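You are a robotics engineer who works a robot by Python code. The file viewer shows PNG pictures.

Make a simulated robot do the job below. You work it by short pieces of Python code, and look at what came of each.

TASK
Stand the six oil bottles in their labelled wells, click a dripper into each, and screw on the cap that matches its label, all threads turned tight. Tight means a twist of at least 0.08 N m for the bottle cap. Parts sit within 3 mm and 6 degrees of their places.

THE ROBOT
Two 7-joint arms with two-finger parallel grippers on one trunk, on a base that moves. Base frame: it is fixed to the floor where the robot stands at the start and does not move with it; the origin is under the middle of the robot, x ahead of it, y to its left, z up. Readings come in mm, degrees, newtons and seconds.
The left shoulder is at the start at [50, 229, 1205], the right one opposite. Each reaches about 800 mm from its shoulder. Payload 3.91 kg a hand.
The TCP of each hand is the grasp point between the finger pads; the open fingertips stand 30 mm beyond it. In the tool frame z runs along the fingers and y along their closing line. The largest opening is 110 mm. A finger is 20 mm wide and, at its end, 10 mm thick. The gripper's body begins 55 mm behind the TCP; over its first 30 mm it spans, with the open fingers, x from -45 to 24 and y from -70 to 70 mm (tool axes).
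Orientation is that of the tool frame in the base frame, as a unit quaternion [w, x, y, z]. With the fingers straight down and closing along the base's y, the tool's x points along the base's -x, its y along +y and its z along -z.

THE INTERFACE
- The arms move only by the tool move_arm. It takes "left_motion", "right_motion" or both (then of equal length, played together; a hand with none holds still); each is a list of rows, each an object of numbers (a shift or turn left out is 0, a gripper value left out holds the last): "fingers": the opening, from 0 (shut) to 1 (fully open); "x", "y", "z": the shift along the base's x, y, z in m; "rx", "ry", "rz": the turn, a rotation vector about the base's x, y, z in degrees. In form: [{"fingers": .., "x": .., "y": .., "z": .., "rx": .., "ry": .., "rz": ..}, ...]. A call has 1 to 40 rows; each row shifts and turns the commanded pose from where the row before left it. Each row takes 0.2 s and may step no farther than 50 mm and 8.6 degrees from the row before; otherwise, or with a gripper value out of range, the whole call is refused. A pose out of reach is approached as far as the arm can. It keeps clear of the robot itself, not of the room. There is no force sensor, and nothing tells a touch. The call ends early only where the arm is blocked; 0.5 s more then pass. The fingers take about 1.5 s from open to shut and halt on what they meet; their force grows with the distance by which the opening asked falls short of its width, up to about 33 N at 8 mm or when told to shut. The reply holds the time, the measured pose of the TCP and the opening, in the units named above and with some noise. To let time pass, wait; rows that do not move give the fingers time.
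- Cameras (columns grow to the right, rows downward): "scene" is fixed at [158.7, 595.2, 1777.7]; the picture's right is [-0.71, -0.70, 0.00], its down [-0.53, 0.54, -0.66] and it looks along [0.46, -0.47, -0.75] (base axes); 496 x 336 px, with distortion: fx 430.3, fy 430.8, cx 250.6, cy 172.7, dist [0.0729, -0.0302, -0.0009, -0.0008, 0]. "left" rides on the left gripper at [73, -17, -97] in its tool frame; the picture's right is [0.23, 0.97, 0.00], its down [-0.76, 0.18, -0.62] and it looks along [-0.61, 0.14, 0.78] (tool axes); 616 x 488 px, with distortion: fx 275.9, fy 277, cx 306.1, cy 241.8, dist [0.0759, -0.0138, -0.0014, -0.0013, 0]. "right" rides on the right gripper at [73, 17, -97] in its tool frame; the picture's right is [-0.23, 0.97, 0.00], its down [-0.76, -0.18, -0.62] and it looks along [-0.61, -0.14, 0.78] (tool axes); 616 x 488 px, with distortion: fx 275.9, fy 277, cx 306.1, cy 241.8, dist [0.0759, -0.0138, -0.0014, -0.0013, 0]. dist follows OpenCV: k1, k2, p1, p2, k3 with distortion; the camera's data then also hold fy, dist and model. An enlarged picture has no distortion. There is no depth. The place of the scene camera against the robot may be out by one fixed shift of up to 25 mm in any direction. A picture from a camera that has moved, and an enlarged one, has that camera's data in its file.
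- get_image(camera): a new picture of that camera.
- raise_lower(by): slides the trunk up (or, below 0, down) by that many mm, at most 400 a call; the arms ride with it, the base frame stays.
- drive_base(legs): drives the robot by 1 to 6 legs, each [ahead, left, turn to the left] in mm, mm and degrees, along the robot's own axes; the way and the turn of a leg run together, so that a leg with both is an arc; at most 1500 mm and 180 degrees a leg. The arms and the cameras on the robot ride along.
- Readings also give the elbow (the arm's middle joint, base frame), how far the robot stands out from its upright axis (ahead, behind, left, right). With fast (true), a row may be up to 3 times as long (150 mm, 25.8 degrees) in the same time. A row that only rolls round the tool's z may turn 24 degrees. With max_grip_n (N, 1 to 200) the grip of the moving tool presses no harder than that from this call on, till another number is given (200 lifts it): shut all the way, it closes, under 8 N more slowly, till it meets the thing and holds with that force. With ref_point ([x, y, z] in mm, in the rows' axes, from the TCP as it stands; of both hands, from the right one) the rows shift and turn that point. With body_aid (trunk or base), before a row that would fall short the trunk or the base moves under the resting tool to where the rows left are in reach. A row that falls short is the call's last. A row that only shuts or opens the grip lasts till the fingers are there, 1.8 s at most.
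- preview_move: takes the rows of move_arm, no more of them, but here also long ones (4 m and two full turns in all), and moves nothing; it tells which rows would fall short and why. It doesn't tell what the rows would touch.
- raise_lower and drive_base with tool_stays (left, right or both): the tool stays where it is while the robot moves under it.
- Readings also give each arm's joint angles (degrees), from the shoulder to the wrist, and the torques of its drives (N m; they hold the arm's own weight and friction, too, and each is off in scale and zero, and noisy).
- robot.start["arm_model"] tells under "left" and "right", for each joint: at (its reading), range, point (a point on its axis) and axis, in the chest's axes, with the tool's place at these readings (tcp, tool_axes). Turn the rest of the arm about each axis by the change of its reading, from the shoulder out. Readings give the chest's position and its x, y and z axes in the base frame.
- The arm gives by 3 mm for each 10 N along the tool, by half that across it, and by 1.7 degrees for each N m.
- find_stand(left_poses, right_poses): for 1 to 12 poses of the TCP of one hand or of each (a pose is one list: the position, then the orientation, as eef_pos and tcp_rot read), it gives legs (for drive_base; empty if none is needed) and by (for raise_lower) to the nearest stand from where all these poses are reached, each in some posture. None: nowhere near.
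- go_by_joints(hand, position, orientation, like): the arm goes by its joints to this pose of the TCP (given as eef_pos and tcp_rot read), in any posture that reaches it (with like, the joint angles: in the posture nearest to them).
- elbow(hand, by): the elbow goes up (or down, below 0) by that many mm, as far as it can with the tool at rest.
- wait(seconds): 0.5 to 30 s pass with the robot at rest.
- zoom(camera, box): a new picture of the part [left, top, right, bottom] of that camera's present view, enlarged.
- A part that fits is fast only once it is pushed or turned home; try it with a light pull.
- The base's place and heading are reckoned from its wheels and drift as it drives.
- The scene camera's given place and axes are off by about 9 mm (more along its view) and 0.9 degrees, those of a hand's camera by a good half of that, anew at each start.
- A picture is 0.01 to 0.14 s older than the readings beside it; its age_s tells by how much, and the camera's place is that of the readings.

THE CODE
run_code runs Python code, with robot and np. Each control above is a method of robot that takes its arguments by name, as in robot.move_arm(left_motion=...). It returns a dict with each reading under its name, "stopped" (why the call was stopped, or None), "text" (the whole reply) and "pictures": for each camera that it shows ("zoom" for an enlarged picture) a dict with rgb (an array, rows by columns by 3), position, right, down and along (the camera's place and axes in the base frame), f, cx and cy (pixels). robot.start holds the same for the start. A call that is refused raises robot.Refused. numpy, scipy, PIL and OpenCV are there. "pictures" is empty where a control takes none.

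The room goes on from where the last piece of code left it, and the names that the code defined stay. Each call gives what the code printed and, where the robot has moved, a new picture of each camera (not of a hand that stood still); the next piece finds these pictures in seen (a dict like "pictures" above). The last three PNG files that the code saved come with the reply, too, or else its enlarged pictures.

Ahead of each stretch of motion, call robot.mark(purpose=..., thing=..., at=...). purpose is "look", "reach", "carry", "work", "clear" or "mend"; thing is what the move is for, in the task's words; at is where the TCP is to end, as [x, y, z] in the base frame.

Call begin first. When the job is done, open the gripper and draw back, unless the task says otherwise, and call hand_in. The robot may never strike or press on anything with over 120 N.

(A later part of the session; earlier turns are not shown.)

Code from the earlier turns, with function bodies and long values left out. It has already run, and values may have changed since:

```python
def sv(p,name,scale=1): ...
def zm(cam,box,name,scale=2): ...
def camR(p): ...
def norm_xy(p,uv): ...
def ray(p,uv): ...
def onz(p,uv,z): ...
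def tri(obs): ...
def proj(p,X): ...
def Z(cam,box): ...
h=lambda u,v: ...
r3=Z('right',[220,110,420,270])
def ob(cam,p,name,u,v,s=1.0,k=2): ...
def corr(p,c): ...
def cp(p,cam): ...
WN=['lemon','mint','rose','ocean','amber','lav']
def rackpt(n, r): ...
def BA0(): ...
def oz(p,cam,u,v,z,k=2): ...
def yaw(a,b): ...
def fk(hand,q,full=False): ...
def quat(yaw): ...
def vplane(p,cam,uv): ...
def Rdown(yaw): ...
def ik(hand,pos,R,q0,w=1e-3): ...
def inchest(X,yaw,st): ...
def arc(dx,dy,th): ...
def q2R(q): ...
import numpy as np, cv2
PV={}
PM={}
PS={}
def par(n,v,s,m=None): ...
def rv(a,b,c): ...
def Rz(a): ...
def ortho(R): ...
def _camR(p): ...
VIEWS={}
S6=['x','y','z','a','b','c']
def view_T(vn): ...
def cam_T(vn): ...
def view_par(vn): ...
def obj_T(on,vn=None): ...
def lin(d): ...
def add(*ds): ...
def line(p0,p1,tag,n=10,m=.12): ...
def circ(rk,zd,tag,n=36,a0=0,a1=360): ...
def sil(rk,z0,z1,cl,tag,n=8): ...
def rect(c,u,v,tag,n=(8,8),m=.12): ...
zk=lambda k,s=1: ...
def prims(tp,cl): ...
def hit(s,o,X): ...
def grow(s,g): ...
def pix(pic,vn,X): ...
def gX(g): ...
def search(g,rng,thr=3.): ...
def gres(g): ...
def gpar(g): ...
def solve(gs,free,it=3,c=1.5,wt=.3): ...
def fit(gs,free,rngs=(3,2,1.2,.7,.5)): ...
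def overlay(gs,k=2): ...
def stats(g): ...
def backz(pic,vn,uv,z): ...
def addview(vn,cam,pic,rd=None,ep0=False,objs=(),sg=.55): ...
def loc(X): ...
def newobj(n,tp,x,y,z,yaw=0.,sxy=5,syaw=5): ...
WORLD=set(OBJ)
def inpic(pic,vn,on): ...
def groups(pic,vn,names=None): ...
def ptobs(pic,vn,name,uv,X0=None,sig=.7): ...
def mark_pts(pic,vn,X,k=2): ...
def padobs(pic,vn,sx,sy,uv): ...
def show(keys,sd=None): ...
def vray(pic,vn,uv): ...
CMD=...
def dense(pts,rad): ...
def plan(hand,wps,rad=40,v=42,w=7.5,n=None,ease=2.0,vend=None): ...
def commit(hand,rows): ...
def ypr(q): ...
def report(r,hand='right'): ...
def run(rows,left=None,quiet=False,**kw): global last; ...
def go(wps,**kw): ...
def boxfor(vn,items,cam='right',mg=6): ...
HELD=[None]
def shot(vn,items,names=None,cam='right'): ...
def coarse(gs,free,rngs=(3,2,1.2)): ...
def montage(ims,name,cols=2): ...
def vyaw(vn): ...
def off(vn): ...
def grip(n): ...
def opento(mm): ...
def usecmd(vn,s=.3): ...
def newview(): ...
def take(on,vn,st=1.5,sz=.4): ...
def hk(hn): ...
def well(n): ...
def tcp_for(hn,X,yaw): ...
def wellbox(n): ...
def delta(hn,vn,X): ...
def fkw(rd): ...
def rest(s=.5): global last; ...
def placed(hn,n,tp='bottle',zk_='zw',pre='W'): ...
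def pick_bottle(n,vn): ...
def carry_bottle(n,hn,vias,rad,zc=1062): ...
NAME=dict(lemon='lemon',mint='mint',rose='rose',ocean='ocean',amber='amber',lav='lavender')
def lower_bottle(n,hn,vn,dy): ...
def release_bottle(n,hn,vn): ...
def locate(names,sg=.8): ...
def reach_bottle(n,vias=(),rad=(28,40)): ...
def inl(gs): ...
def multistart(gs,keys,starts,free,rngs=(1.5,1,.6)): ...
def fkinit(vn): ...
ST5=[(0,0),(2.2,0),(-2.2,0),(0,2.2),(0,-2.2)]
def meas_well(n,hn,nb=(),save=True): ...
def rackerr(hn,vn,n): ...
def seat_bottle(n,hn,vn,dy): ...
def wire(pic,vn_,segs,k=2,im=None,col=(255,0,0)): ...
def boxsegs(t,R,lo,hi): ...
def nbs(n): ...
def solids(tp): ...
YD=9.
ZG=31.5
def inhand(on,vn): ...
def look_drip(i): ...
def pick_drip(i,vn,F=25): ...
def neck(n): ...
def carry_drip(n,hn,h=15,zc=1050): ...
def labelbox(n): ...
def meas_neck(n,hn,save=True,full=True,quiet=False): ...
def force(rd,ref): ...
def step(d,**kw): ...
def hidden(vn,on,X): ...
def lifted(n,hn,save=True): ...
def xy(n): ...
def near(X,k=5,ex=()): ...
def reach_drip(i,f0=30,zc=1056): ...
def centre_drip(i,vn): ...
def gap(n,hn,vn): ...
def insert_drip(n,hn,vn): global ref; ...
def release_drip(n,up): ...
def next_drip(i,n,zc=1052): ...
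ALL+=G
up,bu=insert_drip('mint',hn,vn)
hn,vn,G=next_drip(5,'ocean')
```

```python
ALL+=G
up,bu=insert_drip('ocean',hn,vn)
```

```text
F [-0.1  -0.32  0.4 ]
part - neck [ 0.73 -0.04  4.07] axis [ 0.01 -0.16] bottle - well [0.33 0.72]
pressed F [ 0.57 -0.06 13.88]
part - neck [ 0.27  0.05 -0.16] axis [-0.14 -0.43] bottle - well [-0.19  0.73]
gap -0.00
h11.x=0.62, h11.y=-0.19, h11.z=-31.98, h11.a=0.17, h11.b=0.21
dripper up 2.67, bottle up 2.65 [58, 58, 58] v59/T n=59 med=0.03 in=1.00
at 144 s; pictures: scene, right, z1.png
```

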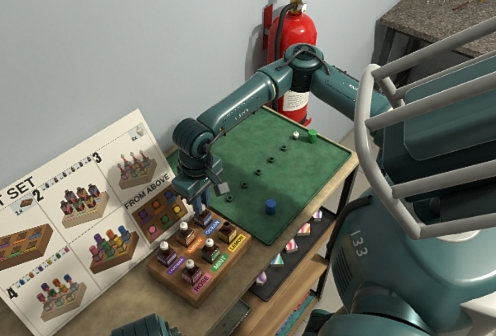

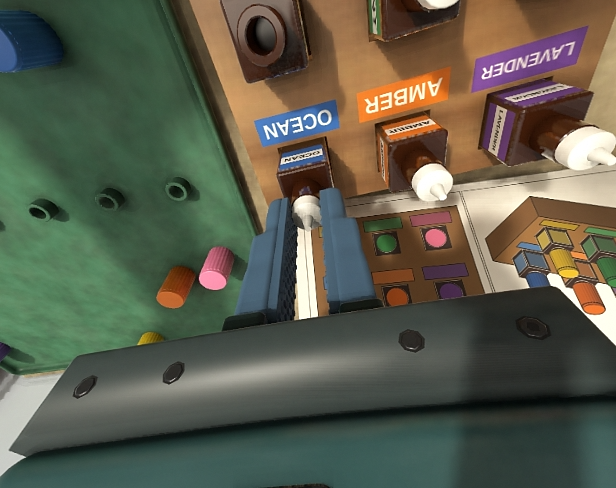

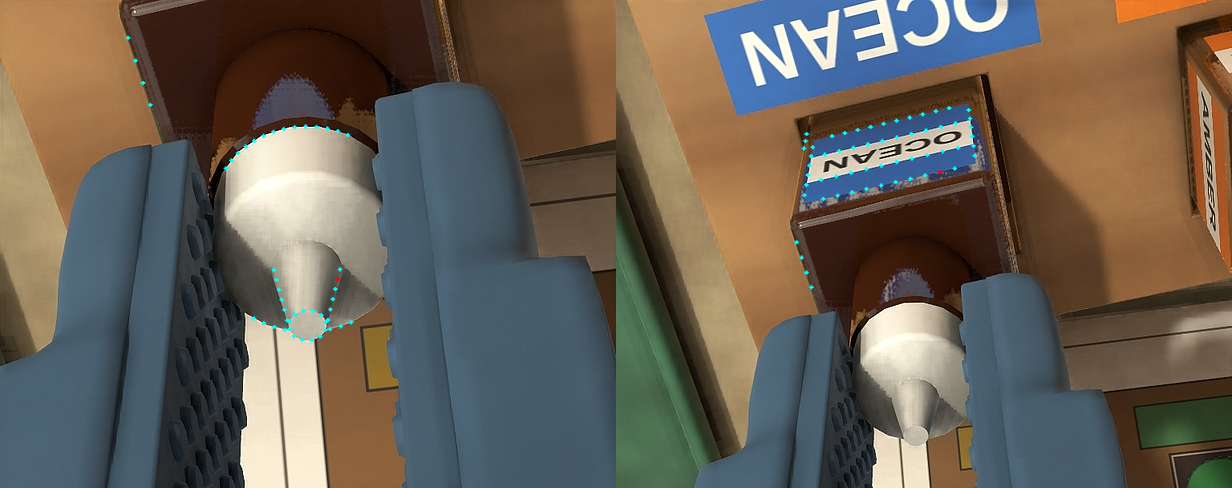

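```python
def reach_drip(i,f0=30,zc=1056):
    b=xy('d%d'%i)+[.3,.9];c=CMD['right'];p=c['p']
    robot.mark(purpose='reach',thing='dripper',at=[float(b[0]),float(b[1]),float(PV['zd']+ZG)])
    go([(p[0],p[1],zc,c['yaw'],f0),(*b,zc-8,YD,30),(*b,PV['zd']+ZG,YD,30)],rad=[15,70],v=36,ease=3)
    return look_drip(i)
release_drip('ocean',up)
hn,vn,G=next_drip(6,'lemon')
```

```text
F [-0.14 -0.52  1.54]
t 149.6 pos [709.1, -171.3, 941.3] err [ 0.43 -3.78  2.05] yaw 8.72 err -0.28 tilt [ 0.01 -0.11] open 29.5 
   q [85.4, 89.3, -98.8, 104.1, -93.5, 77.0, -150.8] tau [5.86, 1.11, 8.05, 0.56, -0.08, -0.15, 0.03] elb [467.1, -335.6, 1201.9] chest z 1204.2 
fk says [ 0.81 -4.04  1.38] [136, 135, 103, 72, 60]
v60.x=0.46(0.06), v60.y=-4.15(0.05), v60.z=1.26(0.12), v60.a=0.00(0.07), v60.b=0.00(0.06), v60.c=-0.10(0.05)
['v60/d6 n=79 med=0.04 in=1.00', 'v60/Cmint n=72 med=0.05 in=0.92', 'v60/Clav n=0 med=0.00 in=0.00', 'v60/Clemon n=0 med=0.00 in=0.00']
in hand [ -0.33   3.34 -32.76]
t 150.1 pos [708.4, -166.7, 937.9] err [ 0.21 -2.2  -0.45] yaw 8.72 err -0.28 tilt [ 0.01 -0.11] open 29.5 
   q [85.1, 88.9, -98.9, 104.6, -93.7, 76.6, -150.0] tau [5.73, 0.76, 7.97, 0.42, -0.06, -0.06, 0.03] elb [467.4, -333.9, 1199.2] chest z 1204.2 
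fk says [ 0.13 -2.11  0.09] [136, 136, 136, 85, 45]
v61.x=-0.22(0.06), v61.y=-2.85(0.05), v61.z=0.06(0.11), v61.a=0.00(0.07), v61.b=0.01(0.06), v61.c=-0.08(0.05)
['v61/d6 n=79 med=0.05 in=0.99', 'v61/Cmint n=72 med=0.04 in=0.96', 'v61/Clav n=0 med=0.00 in=0.00', 'v61/Clemon n=0 med=0.00 in=0.00']
in hand [  0.16  -1.09 -30.66]
t 151.1 pos [708.1, -166.9, 937.9] err [-0.09 -2.4  -0.45] yaw 8.72 err -0.28 tilt [-0.11 -0.12] open 17.0 
   q [85.1, 89.0, -98.9, 104.8, -93.9, 76.6, -149.8] tau [5.65, 0.7, 7.75, 1.2, 0.31, -0.09, 0.04] elb [467.4, -333.9, 1199.2] chest z 1204.2 
opening 17.0
Traceback (most recent call last):
  File "code59", line 8, in <module>
    hn,vn,G=next_drip(6,'lemon')
            ~~~~~~~~~^^^^^^^^^^^
  File "code53", line 9, in next_drip
    vn=centre_drip(i,vn); hn=pick_drip(i,vn); assert 13.5<last['right_opening']<16.5
                                                     ^^^^^^^^^^^^^^^^^^^^^^^^^^^^^^^
AssertionError
at 151 s; pictures: scene, right, z2.png, z1.png
```

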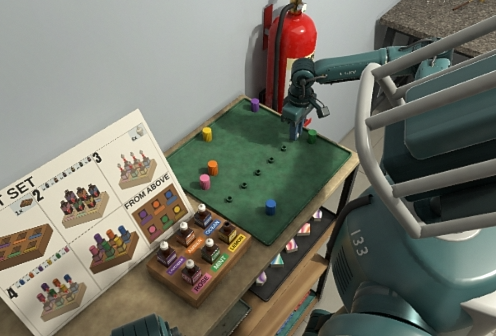

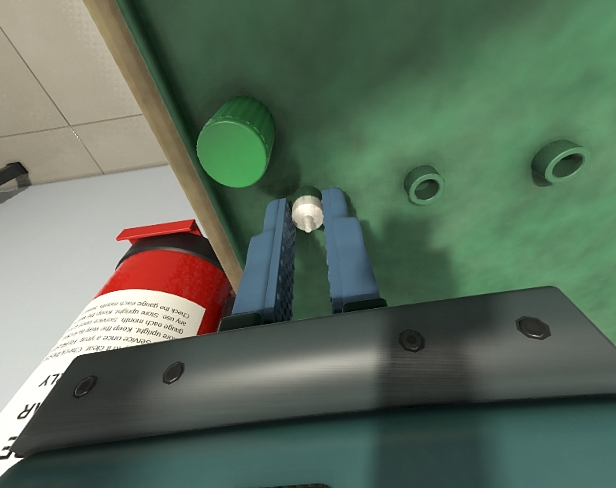

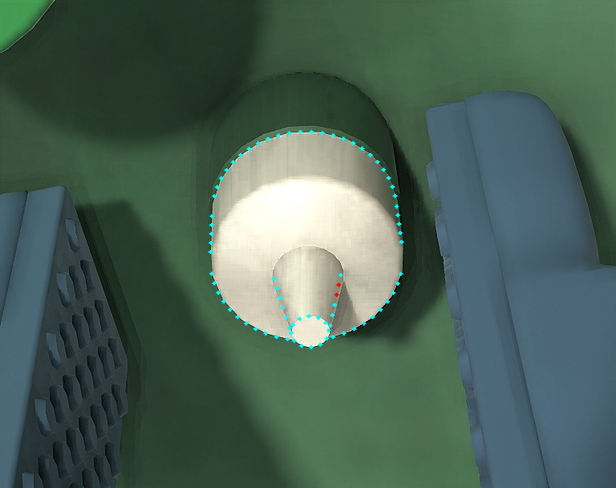

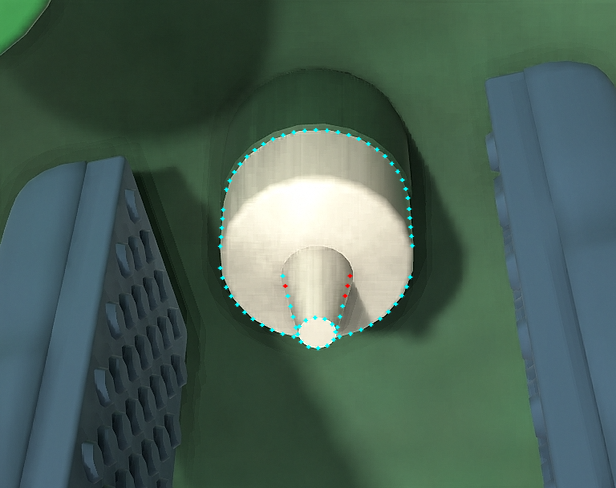

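```python
WORLD.add('d6');HELD[0]=None
p=CMD['right']['p']; robot.mark(purpose='mend',thing='last dripper',at=[float(p[0]),float(p[1]),float(p[2]+1.5)])
run([{'fingers':23/110}],quiet=True)
step([0,-.6,1.6]); vn,G=look_drip(6)
```

```text
t 152.3 pos [708.0, -166.7, 941.0] err [-0.19 -1.6   1.05] yaw 8.72 err -0.28 tilt [-0.11 -0.12] open 22.8 
   q [85.1, 88.9, -98.7, 104.7, -93.8, 76.8, -149.7] tau [6.46, 0.87, 8.38, 0.36, 0.02, 0.1, 0.02] elb [470.3, -336.9, 1198.6] chest z 1204.2 
fk says [ 0.33 -1.3  -0.41] [137, 137, 81, 78, 50]
v62.x=0.37(0.06), v62.y=-2.36(0.05), v62.z=-0.34(0.11), v62.a=0.01(0.07), v62.b=-0.01(0.06), v62.c=-0.07(0.05)
['v62/d6 n=77 med=0.04 in=1.00', 'v62/Cmint n=72 med=0.03 in=0.99', 'v62/Clav n=0 med=0.00 in=0.00', 'v62/Clemon n=0 med=0.00 in=0.00']
in hand [ -0.41  -0.81 -31.86]
at 152 s; pictures: scene, right, z1.png
```

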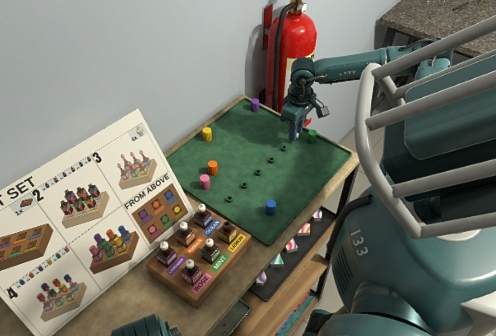

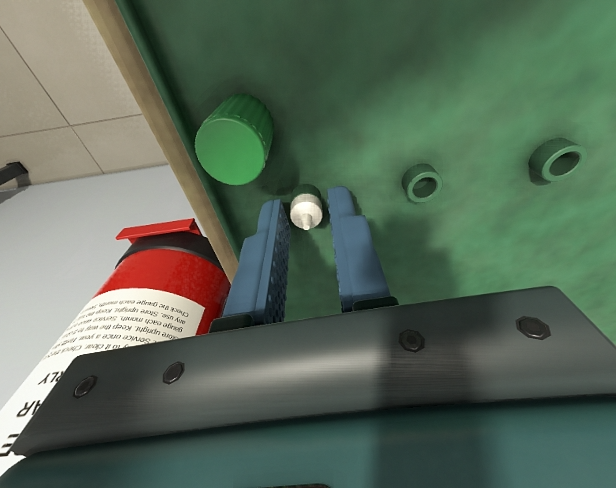

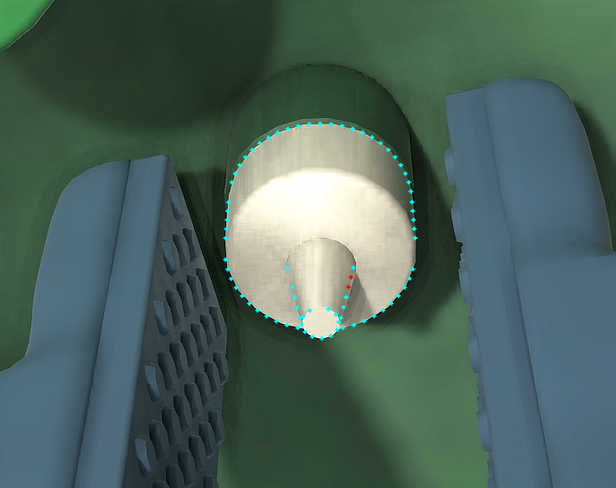

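```python
ALL+=G
hn=pick_drip(6,vn); assert 13.5<last['right_opening']<16.
carry_drip('lemon',hn,h=13.5,zc=1048)
vn,G=meas_neck('lemon',hn)
```

```text
t 153.0 pos [708.0, -166.7, 941.2] err [-0.19 -1.6   1.25] yaw 8.72 err -0.28 tilt [-0.11 -0.12] open 14.7 
   q [85.1, 88.9, -98.7, 104.7, -93.8, 76.9, -149.7] tau [6.11, 0.81, 8.24, 0.28, 0.0, -0.03, 0.01] elb [470.3, -336.9, 1198.6] chest z 1204.2 
opening 14.7
t 157.4 pos [577.3, 225.9, 1033.2] err [-1.9  -2.82  1.28] yaw 8.83 err -0.17 tilt [-0.1  -0.24] open 14.7 
   q [92.6, 28.1, -89.7, 110.3, -87.5, 90.8, -83.9] tau [11.67, 0.51, 8.2, 0.16, -0.05, -0.13, 0.02] elb [637.4, -67.7, 1219.2] chest z 1206.2 
fk says [-1.05 -1.83  1.34] [90, 47, 35]
v63.x=-0.95(0.12), v63.y=-1.88(0.10), v63.z=0.27(0.16), v63.a=-0.02(0.05), v63.b=0.03(0.06), v63.c=0.02(0.03)
h13.x=-0.54(0.21), h13.y=-0.13(0.15), h13.z=-31.96(0.34), h13.a=0.49(0.55), h13.b=0.13(0.47)
Wlemon.x=578.84(0.06), Wlemon.y=228.26(0.08), Wlemon.c=8.98(0.24)
['v63/rack n=30 med=0.01 in=1.00', 'v63/rack n=30 med=0.01 in=1.00', 'v63/rack n=30 med=0.01 in=1.00', 'v63/Wlemon n=82 med=0.02 in=0.98', 'v63/h13 n=46 med=0.04 in=1.00', 'v63/Wlemon n=27 med=0.04 in=1.00']
part - neck [-0.98 -1.71 13.67] axis [-0.   -0.32] bottle - well [ 0.36 -0.85]
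at 157 s; pictures: scene, right, z1.png
```

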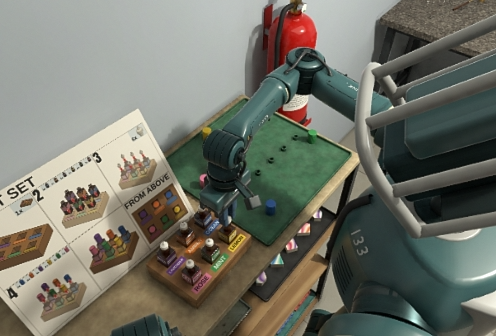

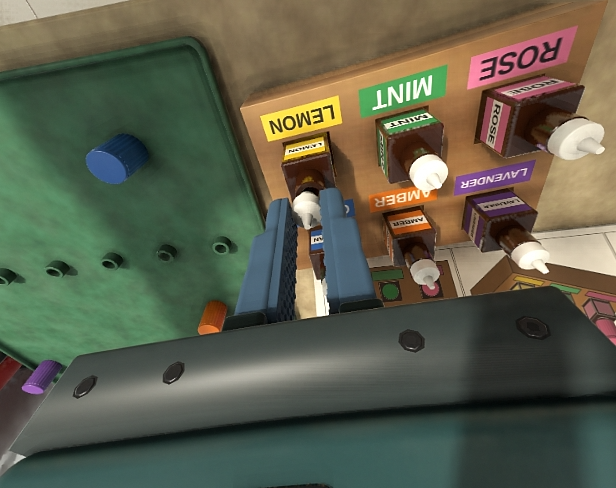

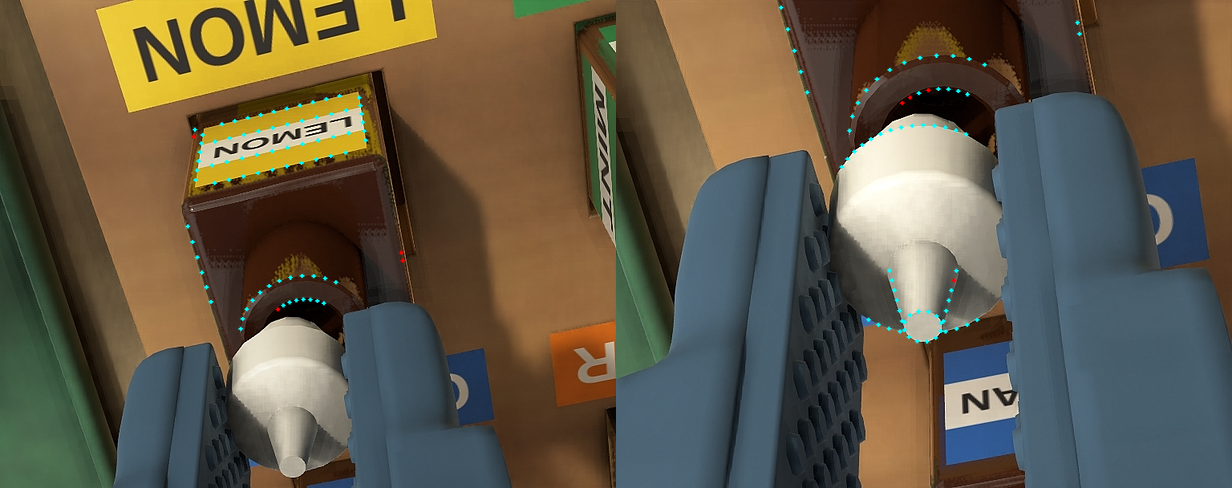

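```python
ALL+=G
up,bu=insert_drip('lemon',hn,vn)
for k in('Camber','Clav','Clemon','Cmint','Cocean','Crose'): print(k,xy(k))
```

```text
part - neck [-0.05  0.53 11.65] axis [ 0.06 -0.3 ] bottle - well [ 0.36 -0.85]
F [ 0.07  0.44 -0.93]
part - neck [-0.07  0.51  3.2 ] axis [ 0.03 -0.36] bottle - well [ 0.38 -0.88]
pressed F [-0.9  -2.25 14.52]
part - neck [0.14 0.15 0.29] axis [-0.2  -0.54] bottle - well [ 0.45 -0.65]
gap 0.22
h13.x=-0.54, h13.y=-0.14, h13.z=-31.90, h13.a=0.53, h13.b=0.03
dripper up 3.49, bottle up 3.33 [59, 59, 34] v67/T n=60 med=0.03 in=0.98
Camber [779.34  95.16]
Clav [ 885.91 -176.93]
Clemon [890.07  17.52]
Cmint [ 668.59 -193.1 ]
Cocean [576.95  82.17]
Crose [756.64 143.48]
at 161 s; pictures: scene, right, z1.png
```

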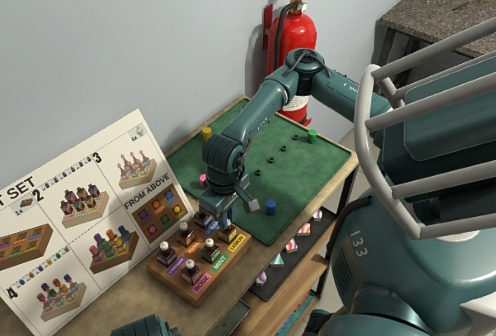

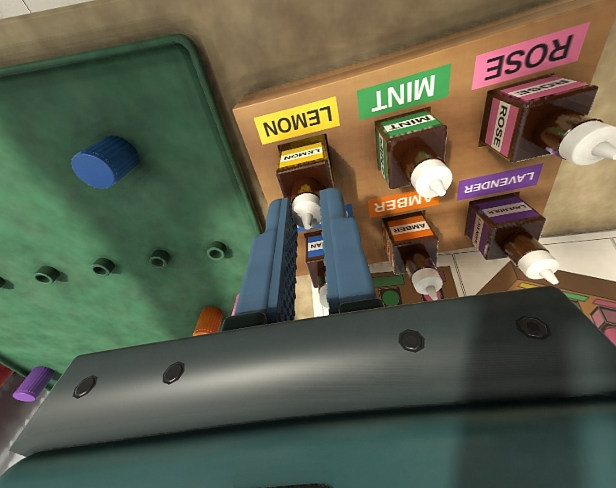

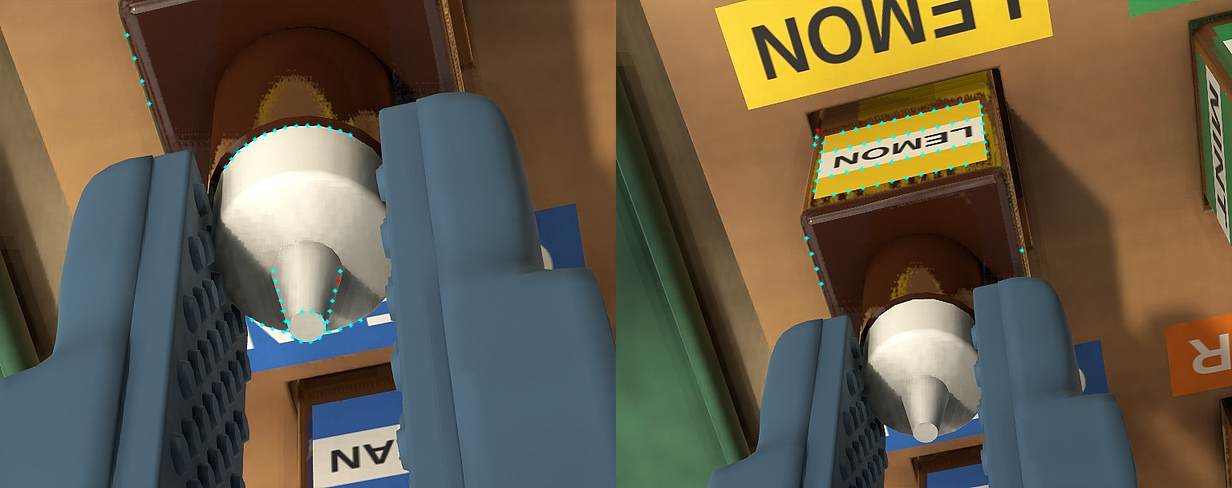

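```python
print('wall foot',[backz(r3,'r0',h(*uv),0).round(1) for uv in((5,719),(130,683),(215,658),(325,627))])
FKO=np.mean([view_T(v_)[0]-fkw(VIEWS[v_]['rd']) for v_ in VIEWS if v_[0]=='v' and v_ not in('v7','v8','v14','v31')],0); print(FKO)
try: print(robot.preview_move(right_motion=[dict(rz=-20,z=-.0002,x=.0002)])['text'])
except robot.Refused as e: print('refused',e)
try: print(robot.preview_move(right_motion=[dict(rz=-20)]*17)['text'])
except robot.Refused as e: print('refused',e)
release_drip('lemon',up)
ZC=42.   # TCP above the cap's rim
def look_cap(n):
    on='C'+n; vn=newview(); usecmd(vn,.6); e=fkinit(vn)
    for k,v in zip('xyz',e): PM[vn+'.'+k]=v
    G=shot(vn,[on])
    for m in [m for m in near(xy(on),4) if m[0]=='C' and m!=on]: G+=shot(vn,[m])
    sc=multistart(G,[vn+'.x',vn+'.y'],ST5,lambda k:k.startswith(vn+'.') and k[-1] in 'xyz')
    sd=fit(G,lambda k:k.startswith(vn+'.'),(.6,.4)); print('fk says',e,sc); show([vn+'.'+k for k in S6],sd); print([stats(g) for g in G]); print('in hand',inhand(on,vn))
    sv(overlay(G[:1],1),'z1.png'); return vn,G
b=xy('Cocean');c=CMD['right'];p=c['p']
robot.mark(purpose='reach',thing='blue cap for the ocean bottle',at=[float(b[0]),float(b[1]),float(PV['zm']+ZC)])
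go([(p[0],p[1],1056,c['yaw'],32),(*b,1045,40,44),(*b,PV['zm']+ZC,42,44)],rad=[15,60],v=34,ease=3)
vn,G=look_cap('ocean')
hz=Z('scene',[235,105,325,215]); pq,Rq,pts,axs=fk('right',last['right_joint angles'],True)
Wc=Rz(22.75)@pts[5]+[191.2,132.3,last['chest position'][2]]+FKO; A6=Rz(22.75)@axs[5]; U=np.cross(A6,[0,0,1.])
segs=[]
for s in(-42,42):
    C=[Wc+s*A6+38*(np.cos(a)*U+np.sin(a)*np.array([0,0,1.])) for a in np.linspace(0,2*np.pi,25)]; segs+=list(zip(C[:-1],C[1:]))
tt,tR=view_T(vn)
C=[tt+tR@[40*np.cos(a),40*np.sin(a),-125] for a in np.linspace(0,2*np.pi,25)]; segs+=list(zip(C[:-1],C[1:]))
segs+=boxsegs(tt,tR,[-22,-58,-100],[22,58,-55])
sv(wire(hz,'sc',segs,3),'z2.png')
```

```text
wall foot [array([1030. , -736.1,    0. ]), array([1018.1, -603.4,    0. ]), array([1009.7, -515.2,    0. ]), array([1000.4, -404.3,    0. ])]
[-0.52  0.97 -0.18]
every row is in reach
right hand would fall short: row 15, 16, 17 (row 15: joint 3, 7 at its end (1 is at the shoulder); short by 2.0 mm and 14.0 degrees; another posture of the arm reaches the last pose; with body_aid the robot looks for a place from which the rows are in reach)
F [-0.35 -0.22  1.25]
t 164.8 pos [576.6, 78.8, 940.1] err [-0.35 -3.37  0.31] yaw 41.84 err -0.16 tilt [0.11 0.04] open 43.6 
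   q [81.5, 57.1, -96.5, 129.7, -102.3, 82.5, -125.4] tau [8.71, 1.02, 6.85, 1.16, -0.03, -0.07, -0.01] elb [588.4, -218.5, 1172.1] chest z 1203.0 
fk says [-0.69 -2.84  0.32] [71, 71, 70, 35, 31]
v68.x=-0.53(0.12), v68.y=-4.45(0.09), v68.z=0.17(0.18), v68.a=-0.02(0.07), v68.b=0.00(0.07), v68.c=-0.00(0.07)
['v68/Cocean n=72 med=0.03 in=1.00']
in hand [  3.32   2.91 -42.18]
at 165 s; pictures: scene, right, z1.png, z2.png
```

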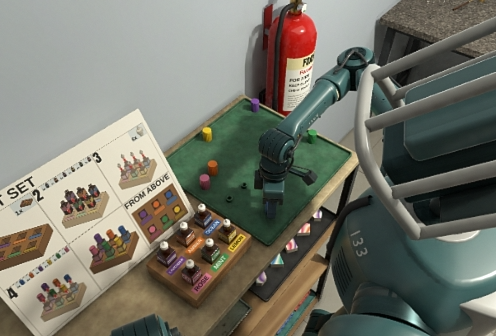

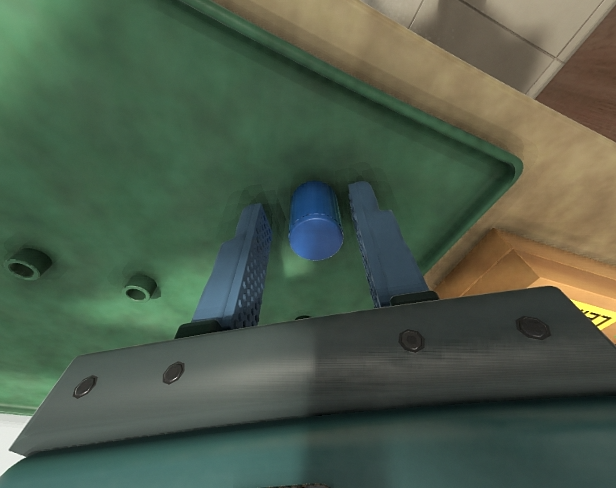

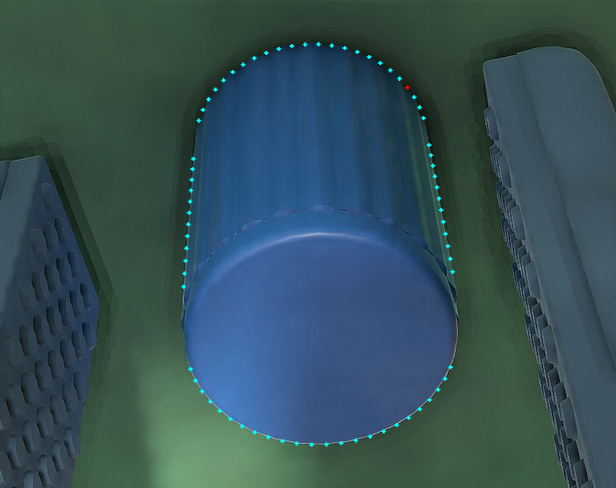

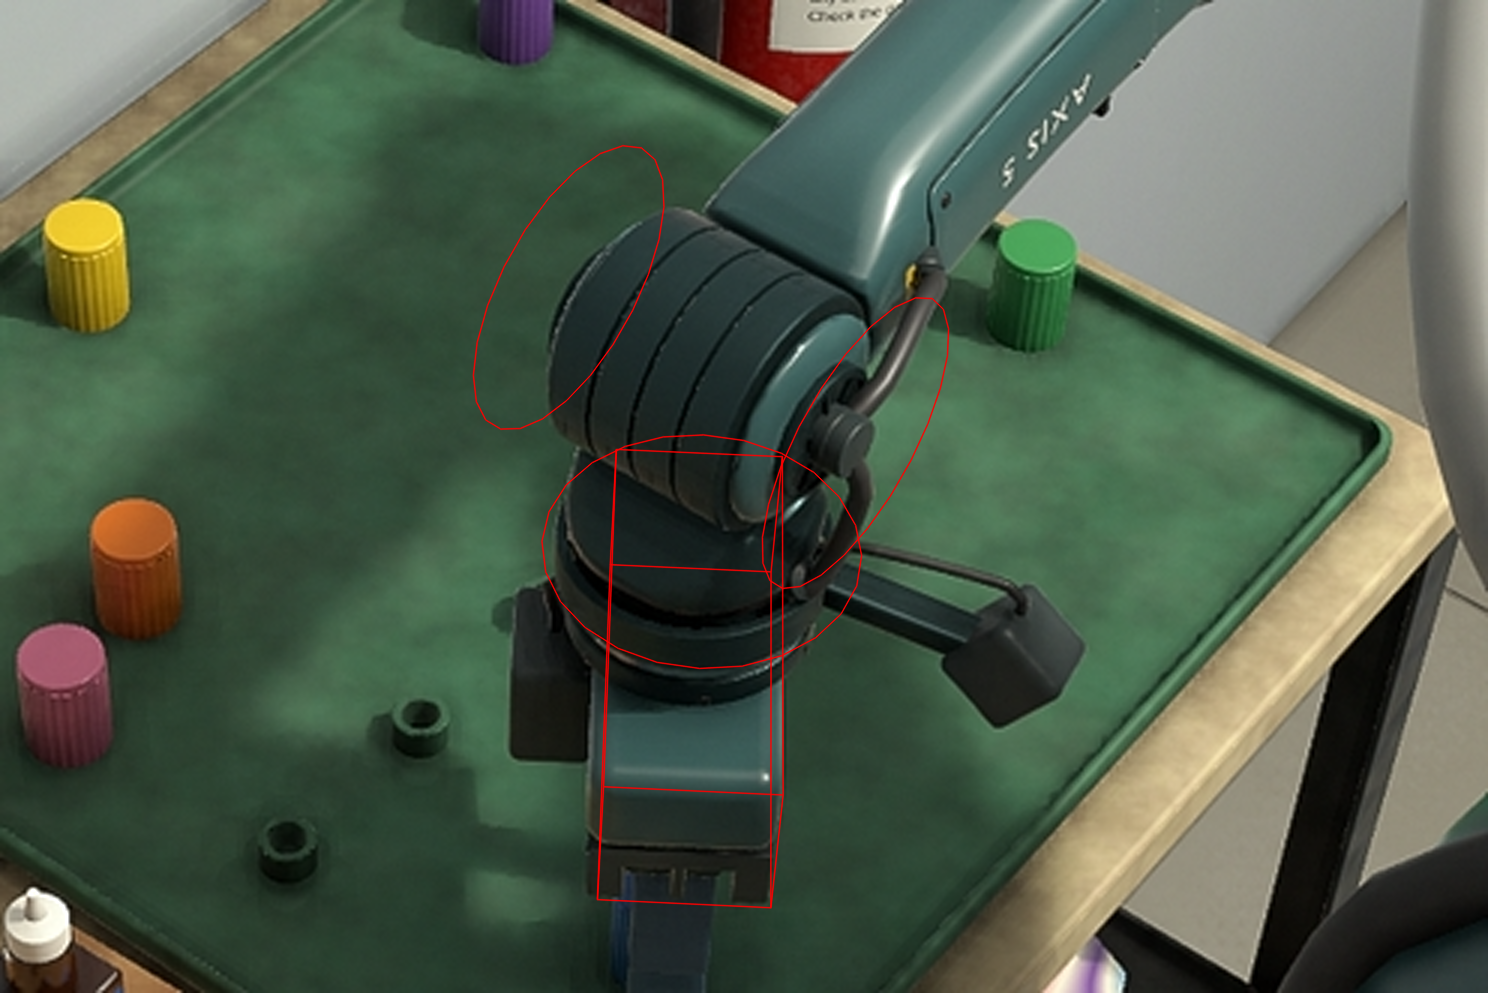

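```python
def centre_cap(n,vn,tol=(.8,1.5)):
    for i in range(3):
        e=inhand('C'+n,vn)-[0,-.2,-ZC]
        if abs(e[0])<tol[0] and abs(e[1])<tol[1]: break
        step(Rz(CMD['right']['yaw'])@[e[0]*.85,e[1]*.85,0],quiet=True); vn,G=look_cap(n)
    return vn
vn=centre_cap('ocean',vn)
def pick_cap(n,vn,F=8):
    r=grip(F); hn=take('C'+n,vn,st=1.5,sz=.3); PV[hn+'.y']=PM[hn+'.y']=-.2; return hn
hn=pick_cap('ocean',vn)
vn=newview(); Gh=shot(vn,[hn]); coarse(Gh,lambda k:k.startswith(hn+'.'),(1.5,1)); sd=fit(Gh,lambda k:k.startswith(hn+'.'),(.6,.4)); show(hk(hn),sd); print(stats(Gh[0])); sv(overlay(Gh,2),'z1.png')
```

```text
fk says [-0.5  -2.82  1.35] [71, 70, 70, 38, 30]
v69.x=-0.25(0.13), v69.y=-4.50(0.08), v69.z=1.01(0.18), v69.a=-0.01(0.07), v69.b=0.00(0.07), v69.c=-0.00(0.07)
['v69/Cocean n=72 med=0.02 in=0.99']
in hand [  0.39   0.48 -43.01]
t 166.9 pos [576.9, 82.0, 940.8] err [-0.38 -4.02  1.01] yaw 42.09 err 0.09 tilt [0.11 0.04] open 25.2 
   q [81.6, 56.3, -96.3, 129.3, -102.1, 82.7, -125.4] tau [8.85, 0.62, 6.97, 0.99, 0.01, -0.02, 0.0] elb [591.3, -215.3, 1173.3] chest z 1203.0 
h14.x=0.52(0.14), h14.y=-0.23(0.13), h14.z=-42.99(0.29), h14.a=-0.04(0.36), h14.b=0.11(0.46)
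v70/h14 n=41 med=0.03 in=1.00
at 167 s; pictures: scene, right, z1.png
```

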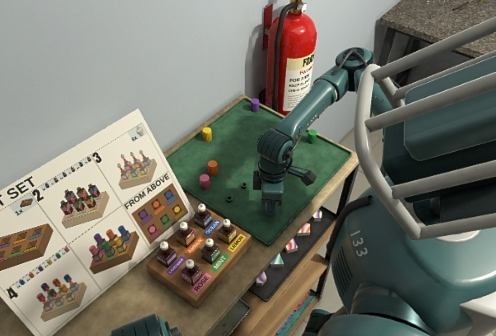

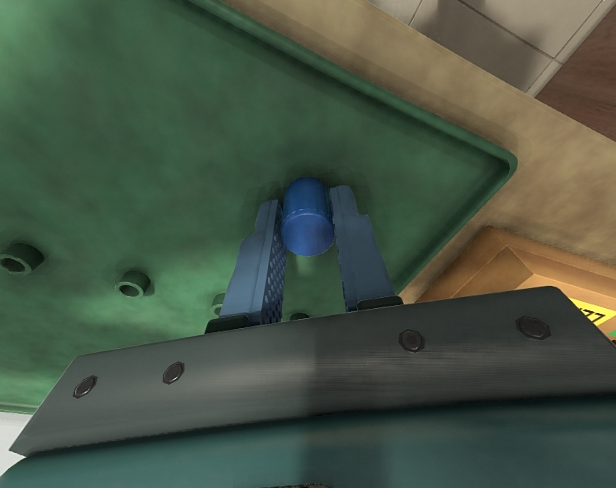

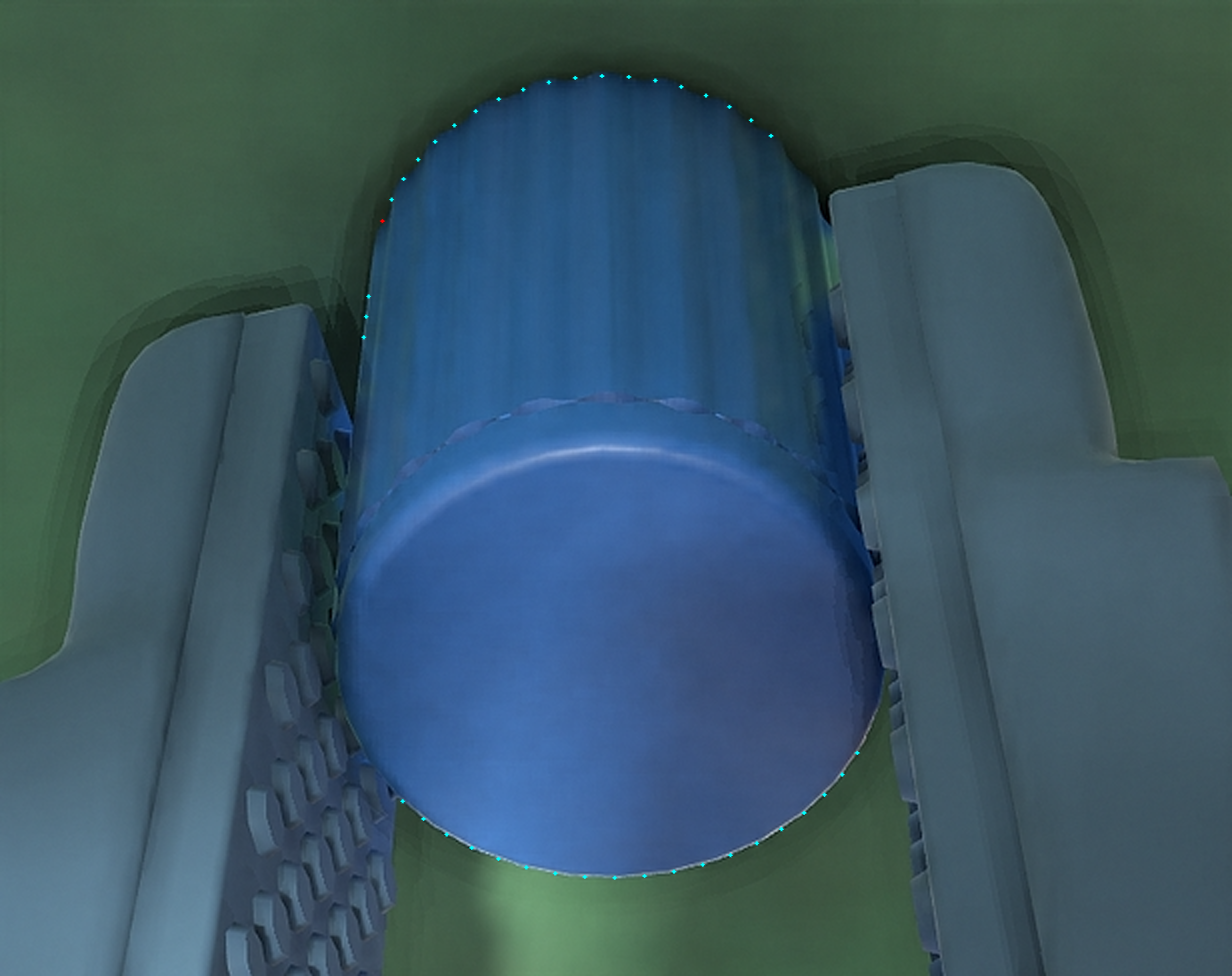

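```python
COL=dict(lemon='yellow',mint='green',rose='pink',ocean='blue',amber='orange',lav='purple')
def carry_cap(n,hn,yw,vias=(),rad=(50,15),h=13,zc=1066):
    T=tcp_for(hn,neck(n)+[0,0,h],yw); c=CMD['right'];p=c['p']
    robot.mark(purpose='carry',thing='%s cap for the %s bottle'%(COL[n],NAME[n]),at=[float(T[0]),float(T[1]),float(T[2]-25)])
    return go([(p[0],p[1],zc,c['yaw'],0)]+[(x,y,zc+2,a,0) for x,y,a in vias]+[(T[0],T[1],zc+2,yw,0),(*T,yw,0)],rad=rad,v=36,w=8.4,ease=2.5)
def meas_cap(n,hn,save=True,quiet=False,fixb=False):
    vn=newview(); usecmd(vn,1.); e=fkinit(vn); on='W'+n; Gr=[]
    for k,v in zip('xyz',e): PM[vn+'.'+k]=v
    for m in WN: Gr+=shot(vn,[labelbox(m)],['rack'])
    for g in Gr: g['skip']=('well',)
    Gb=shot(vn,[on]); Gh=shot(vn,[hn]); Go=[]
    for m in WN:
        if m!=n and np.linalg.norm(well(m)-well(n))<100: Go+=shot(vn,['W'+m])
    sc=multistart(Gr,[vn+'.x',vn+'.y'],ST5,lambda k:k.startswith(vn+'.') and k[-1] in 'xyz')
    fit(Gr,lambda k:k.startswith(vn+'.'),(.6,))
    coarse(Gb,lambda k:k.startswith(on+'.'),(1.2,.8)); coarse(Gh,lambda k:k.startswith(hn+'.'),(1.2,.8))
    sd=fit(Gr+Gb+Gh,lambda k:k.split('.')[0] in(vn,hn,on) and '.' in k,(.6,.4,.3))
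    t,R=obj_T(hn,vn)
    if not quiet:
        print('fk says',e,sc);show([vn+'.'+k for k in S6],sd);show(hk(hn),sd);show([on+'.'+k for k in 'xyc'],sd);print([stats(g) for g in Gr+Gb+Gh])
    print('cap - neck',t-neck(n),'axis',np.degrees(R[:2,2]),'bottle - well',xy(on)-well(n)[:2],'yaw %.1f'%(PV[on+'.c']-PV['rack.c']))
    if save: montage([overlay(Gb,1),overlay(Gh,1)],'z1.png')
    return vn,Gr+Gb+Gh
def meas_cap(n,hn,save=True,quiet=False):
    vn=newview(); usecmd(vn,1.); e=fkinit(vn); on='W'+n; Gr=[]
    for k,v in zip('xyz',e): PM[vn+'.'+k]=v
    for m in WN: Gr+=shot(vn,[labelbox(m)],['rack'])
    for g in Gr: g['skip']=('well',)
    Gb=shot(vn,[on]); Gh=shot(vn,[hn])
    sc=multistart(Gr,[vn+'.x',vn+'.y'],ST5,lambda k:k.startswith(vn+'.') and k[-1] in 'xyz')
    fit(Gr,lambda k:k.startswith(vn+'.'),(.6,))
    coarse(Gb,lambda k:k.startswith(on+'.'),(1.2,.8)); coarse(Gh,lambda k:k.startswith(hn+'.'),(1.2,.8))
    sd=fit(Gr+Gb+Gh,lambda k:k.split('.')[0] in(vn,hn,on) and '.' in k,(.6,.4,.3))
    t,R=obj_T(hn,vn)
    if not quiet:
        print('fk says',e,sc);show([vn+'.'+k for k in S6],sd);show(hk(hn),sd);show([on+'.'+k for k in 'xyc'],sd);print([stats(g) for g in Gr+Gb+Gh if len(g['m'])])
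    print('cap - neck',t-neck(n),'axis',np.degrees(R[:2,2]),'bottle - well',xy(on)-well(n)[:2],'yaw %.1f'%(PV[on+'.c']-PV['rack.c']))
    if save: montage([overlay(Gb,1),overlay(Gh,1)],'z1.png')
    return vn,Gr+Gb+Gh
r=carry_cap('ocean',hn,70)
vn,G=meas_cap('ocean',hn)
```

```text
t 169.4 pos [648.0, 238.8, 1041.8] err [-1.03 -1.85 -0.75] yaw 69.96 err -0.04 tilt [-0.07  0.09] open 25.2 
   q [92.3, 26.7, -88.1, 95.2, -87.6, 92.8, -158.7] tau [12.93, 0.33, 8.46, 0.17, -0.08, -0.12, 0.03] elb [635.7, -63.7, 1215.0] chest z 1206.2 
fk says [-0.66 -0.98  0.73] [195, 195, 121, 83, 40]
v71.x=-0.23(0.10), v71.y=-2.23(0.09), v71.z=-0.57(0.12), v71.a=0.01(0.04), v71.b=0.01(0.05), v71.c=0.06(0.02)
h14.x=0.46(0.14), h14.y=-0.20(0.13), h14.z=-43.00(0.29), h14.a=0.21(0.38), h14.b=0.03(0.47)
Wocean.x=650.07(0.05), Wocean.y=241.59(0.06), Wocean.c=9.28(0.22)
['v71/rack n=23 med=0.02 in=1.00', 'v71/rack n=31 med=0.03 in=1.00', 'v71/rack n=23 med=0.02 in=1.00', 'v71/rack n=36 med=0.01 in=1.00', 'v71/rack n=44 med=0.01 in=1.00', 'v71/rack n=41 med=0.01 in=1.00', 'v71/Wocean n=97 med=0.07 in=0.95', 'v71/h14 n=40 med=0.05 in=1.00']
cap - neck [-1.   -2.81 12.42] axis [ 0.32 -0.02] bottle - well [0.45 1.26] yaw 0.3
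at 169 s; pictures: scene, right, z1.png
```

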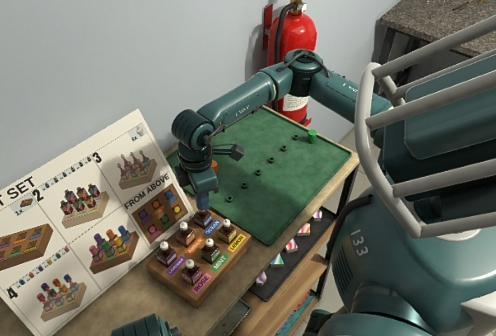

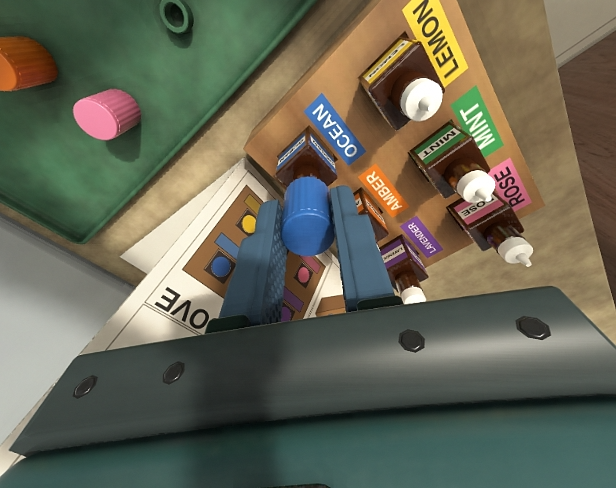

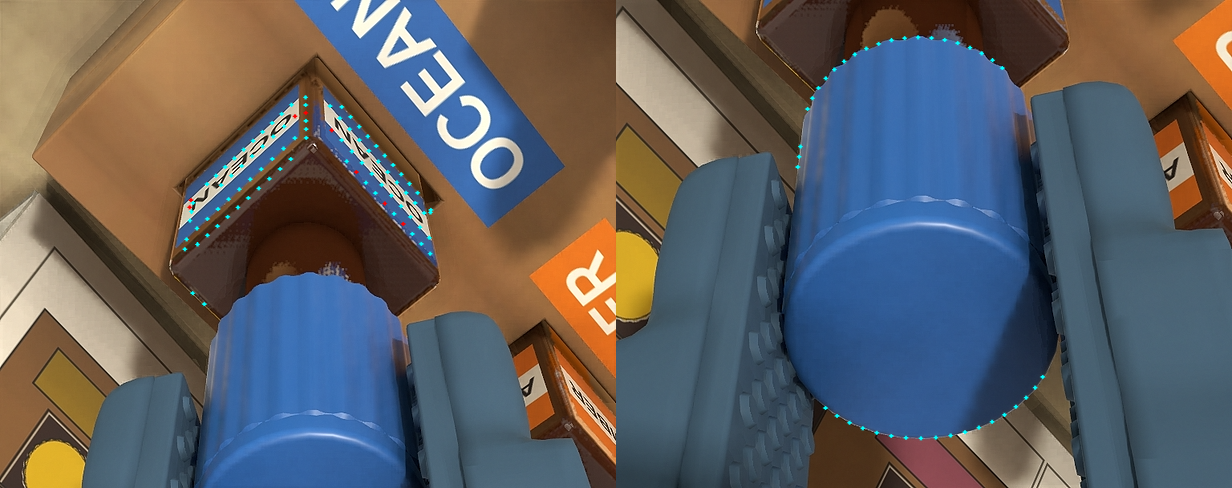

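```python
gb=[g for g in G if g['obj']=='Wocean'][0]
pz=Z('right',[262,118,352,188]); g2=dict(view=vn,obj='Wocean',pic=pz); 
sc=multistart([g2],['Wocean.x','Wocean.y'],[(0,0),(-.6,-.6),(-1,-1),(.6,-.6),(-.6,.6)],lambda k:k.startswith('Wocean.'),(.5,.4,.3)); print(sc,xy('Wocean')-well('ocean')[:2],stats(g2))
g3=dict(view=vn,obj='rack',pic=pz); search(g3,.5)
sv(overlay([g2,g3],2),'z1.png')
for tg in set(g2['tags']): print(tg,(gres(g2)*g2['sig']/g2['ppm'])[g2['tags']==tg].round(2))
```

```text
[94, 83, 65, 61, 55] [0.48 1.27] v71/Wocean n=96 med=0.65 in=0.44
bwhite [ 0.1   0.08  0.06  0.06  0.05  0.04  0.03  0.01  0.   -0.29  0.06  0.05  0.04  0.03  0.02  0.01  0.01 -0.01 -0.02 -0.27 -0.94 -0.96 -0.96 -0.97 -0.99 -1.02
 -1.03 -1.04 -1.05 -1.04 -0.61 -0.63 -0.64 -0.65 -0.67 -0.67 -0.68 -0.7  -0.69 -1.07]
shoulder [-0.14  0.  ]
blabel [-0.16  0.01  0.   -0.01 -0.03 -0.04 -0.03 -0.04 -0.07 -0.05  1.24  0.83  0.99  0.89  0.02  0.08  0.03  0.05  0.06  0.04  0.06  0.03 -0.02  0.21  1.08  0.74
  0.9   0.82  0.85  0.95  0.8   0.79  0.81  0.61  0.43  0.84  0.95  0.82  0.94 -1.23 -1.19 -1.15 -1.14 -1.15 -1.16 -1.18 -0.99 -1.37 -1.21 -1.04 -1.11 -1.13]
side [0.48 0.78]
at 169 s; pictures: z1.png
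```

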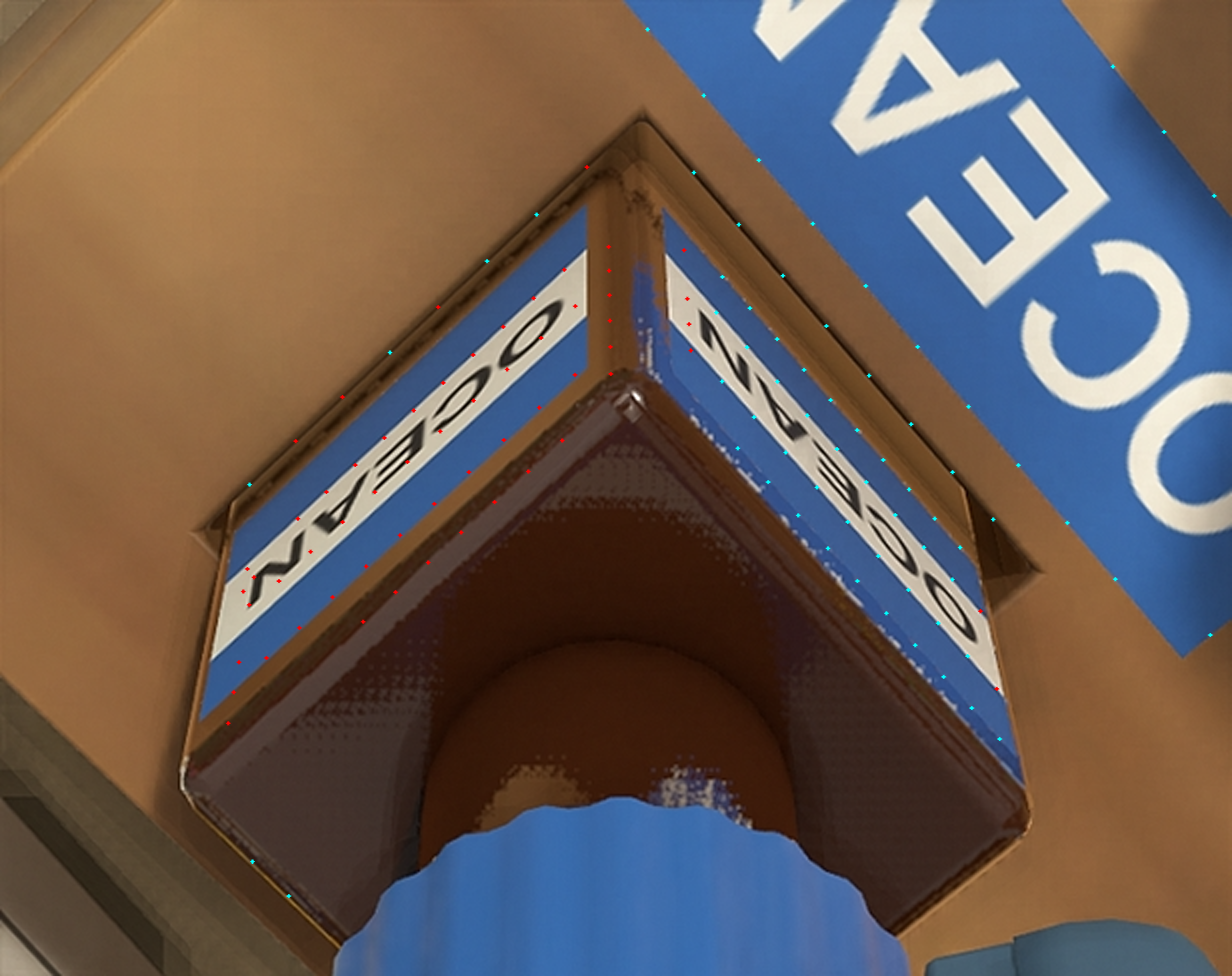

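```python
def fit_bottle(n,Gb,yaws=(0,)):
    on='W'+n; W=well(n); PV[on+'.x']=PM[on+'.x']=W[0];PV[on+'.y']=PM[on+'.y']=W[1]; PV[on+'.c']=PM[on+'.c']=PV['rack.c']; PS[on+'.c']=4
    st=[(a,b,c) for a in(-.8,0,.8) for b in(-.8,0,.8) for c in yaws]
    sc=multistart(Gb,[on+'.x',on+'.y',on+'.c'],st,lambda k:k.startswith(on+'.'),(.6,.4)); fit(Gb,lambda k:k.startswith(on+'.'),(.4,)); return sc[:4]
def meas_cap(n,hn,save=True,quiet=False,yaws=(0,)):
    vn=newview(); usecmd(vn,1.); e=fkinit(vn); on='W'+n; Gr=[]
    for k,v in zip('xyz',e): PM[vn+'.'+k]=v
    for m in WN: Gr+=shot(vn,[labelbox(m)],['rack'])
    for g in Gr: g['skip']=('well',)
    sc=multistart(Gr,[vn+'.x',vn+'.y'],ST5,lambda k:k.startswith(vn+'.') and k[-1] in 'xyz')
    fit(Gr,lambda k:k.startswith(vn+'.'),(.6,.4))
    W=well(n); Gb=shot(vn,[[W+Rz(PV['rack.c'])@[a,b,z] for a in(-17,17) for b in(-17,17) for z in(0,32)]],[on]); Gh=shot(vn,[hn]) if hn else []
    sb=fit_bottle(n,Gb,yaws)
    if hn: coarse(Gh,lambda k:k.startswith(hn+'.'),(1.2,.8))
    sd=fit(Gr+Gb+Gh,lambda k:k.split('.')[0] in(vn,hn,on) and '.' in k,(.4,.3))
    if not quiet:
        print('fk says',e,sc,sb);show([vn+'.'+k for k in S6],sd);show([on+'.'+k for k in 'xyc'],sd);print([stats(g) for g in Gr+Gb+Gh if len(g['m'])])
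    if hn:
        t,R=obj_T(hn,vn); show(hk(hn)); print('cap - neck',t-neck(n),'axis',np.degrees(R[:2,2]),end=' ')
    print('bottle - well',xy(on)-well(n)[:2],'yaw %.1f'%(PV[on+'.c']-PV['rack.c']))
    if save: montage([overlay(Gb,1)]+([overlay(Gh,1)] if hn else []),'z1.png')
    return vn,Gr+Gb+Gh
vn,G=meas_cap('ocean',hn)
```

```text
fk says [-0.66 -0.98  0.73] [195, 195, 121, 84, 43] [105, 105, 85, 81]
v72.x=-0.22(0.10), v72.y=-2.22(0.09), v72.z=-0.58(0.12), v72.a=0.01(0.04), v72.b=0.01(0.05), v72.c=0.06(0.02)
Wocean.x=650.30(0.05), Wocean.y=239.89(0.06), Wocean.c=8.96(0.15)
['v72/rack n=23 med=0.03 in=1.00', 'v72/rack n=31 med=0.03 in=1.00', 'v72/rack n=23 med=0.02 in=1.00', 'v72/rack n=36 med=0.01 in=1.00', 'v72/rack n=44 med=0.01 in=1.00', 'v72/rack n=41 med=0.01 in=1.00', 'v72/Wocean n=111 med=0.02 in=0.98', 'v72/h14 n=40 med=0.05 in=1.00']
h14.x=0.46, h14.y=-0.19, h14.z=-43.00, h14.a=0.26, h14.b=0.01
cap - neck [-1.25 -1.12 12.42] axis [ 0.36 -0.06] bottle - well [ 0.69 -0.43] yaw 0.0
at 169 s; pictures: z1.png
```

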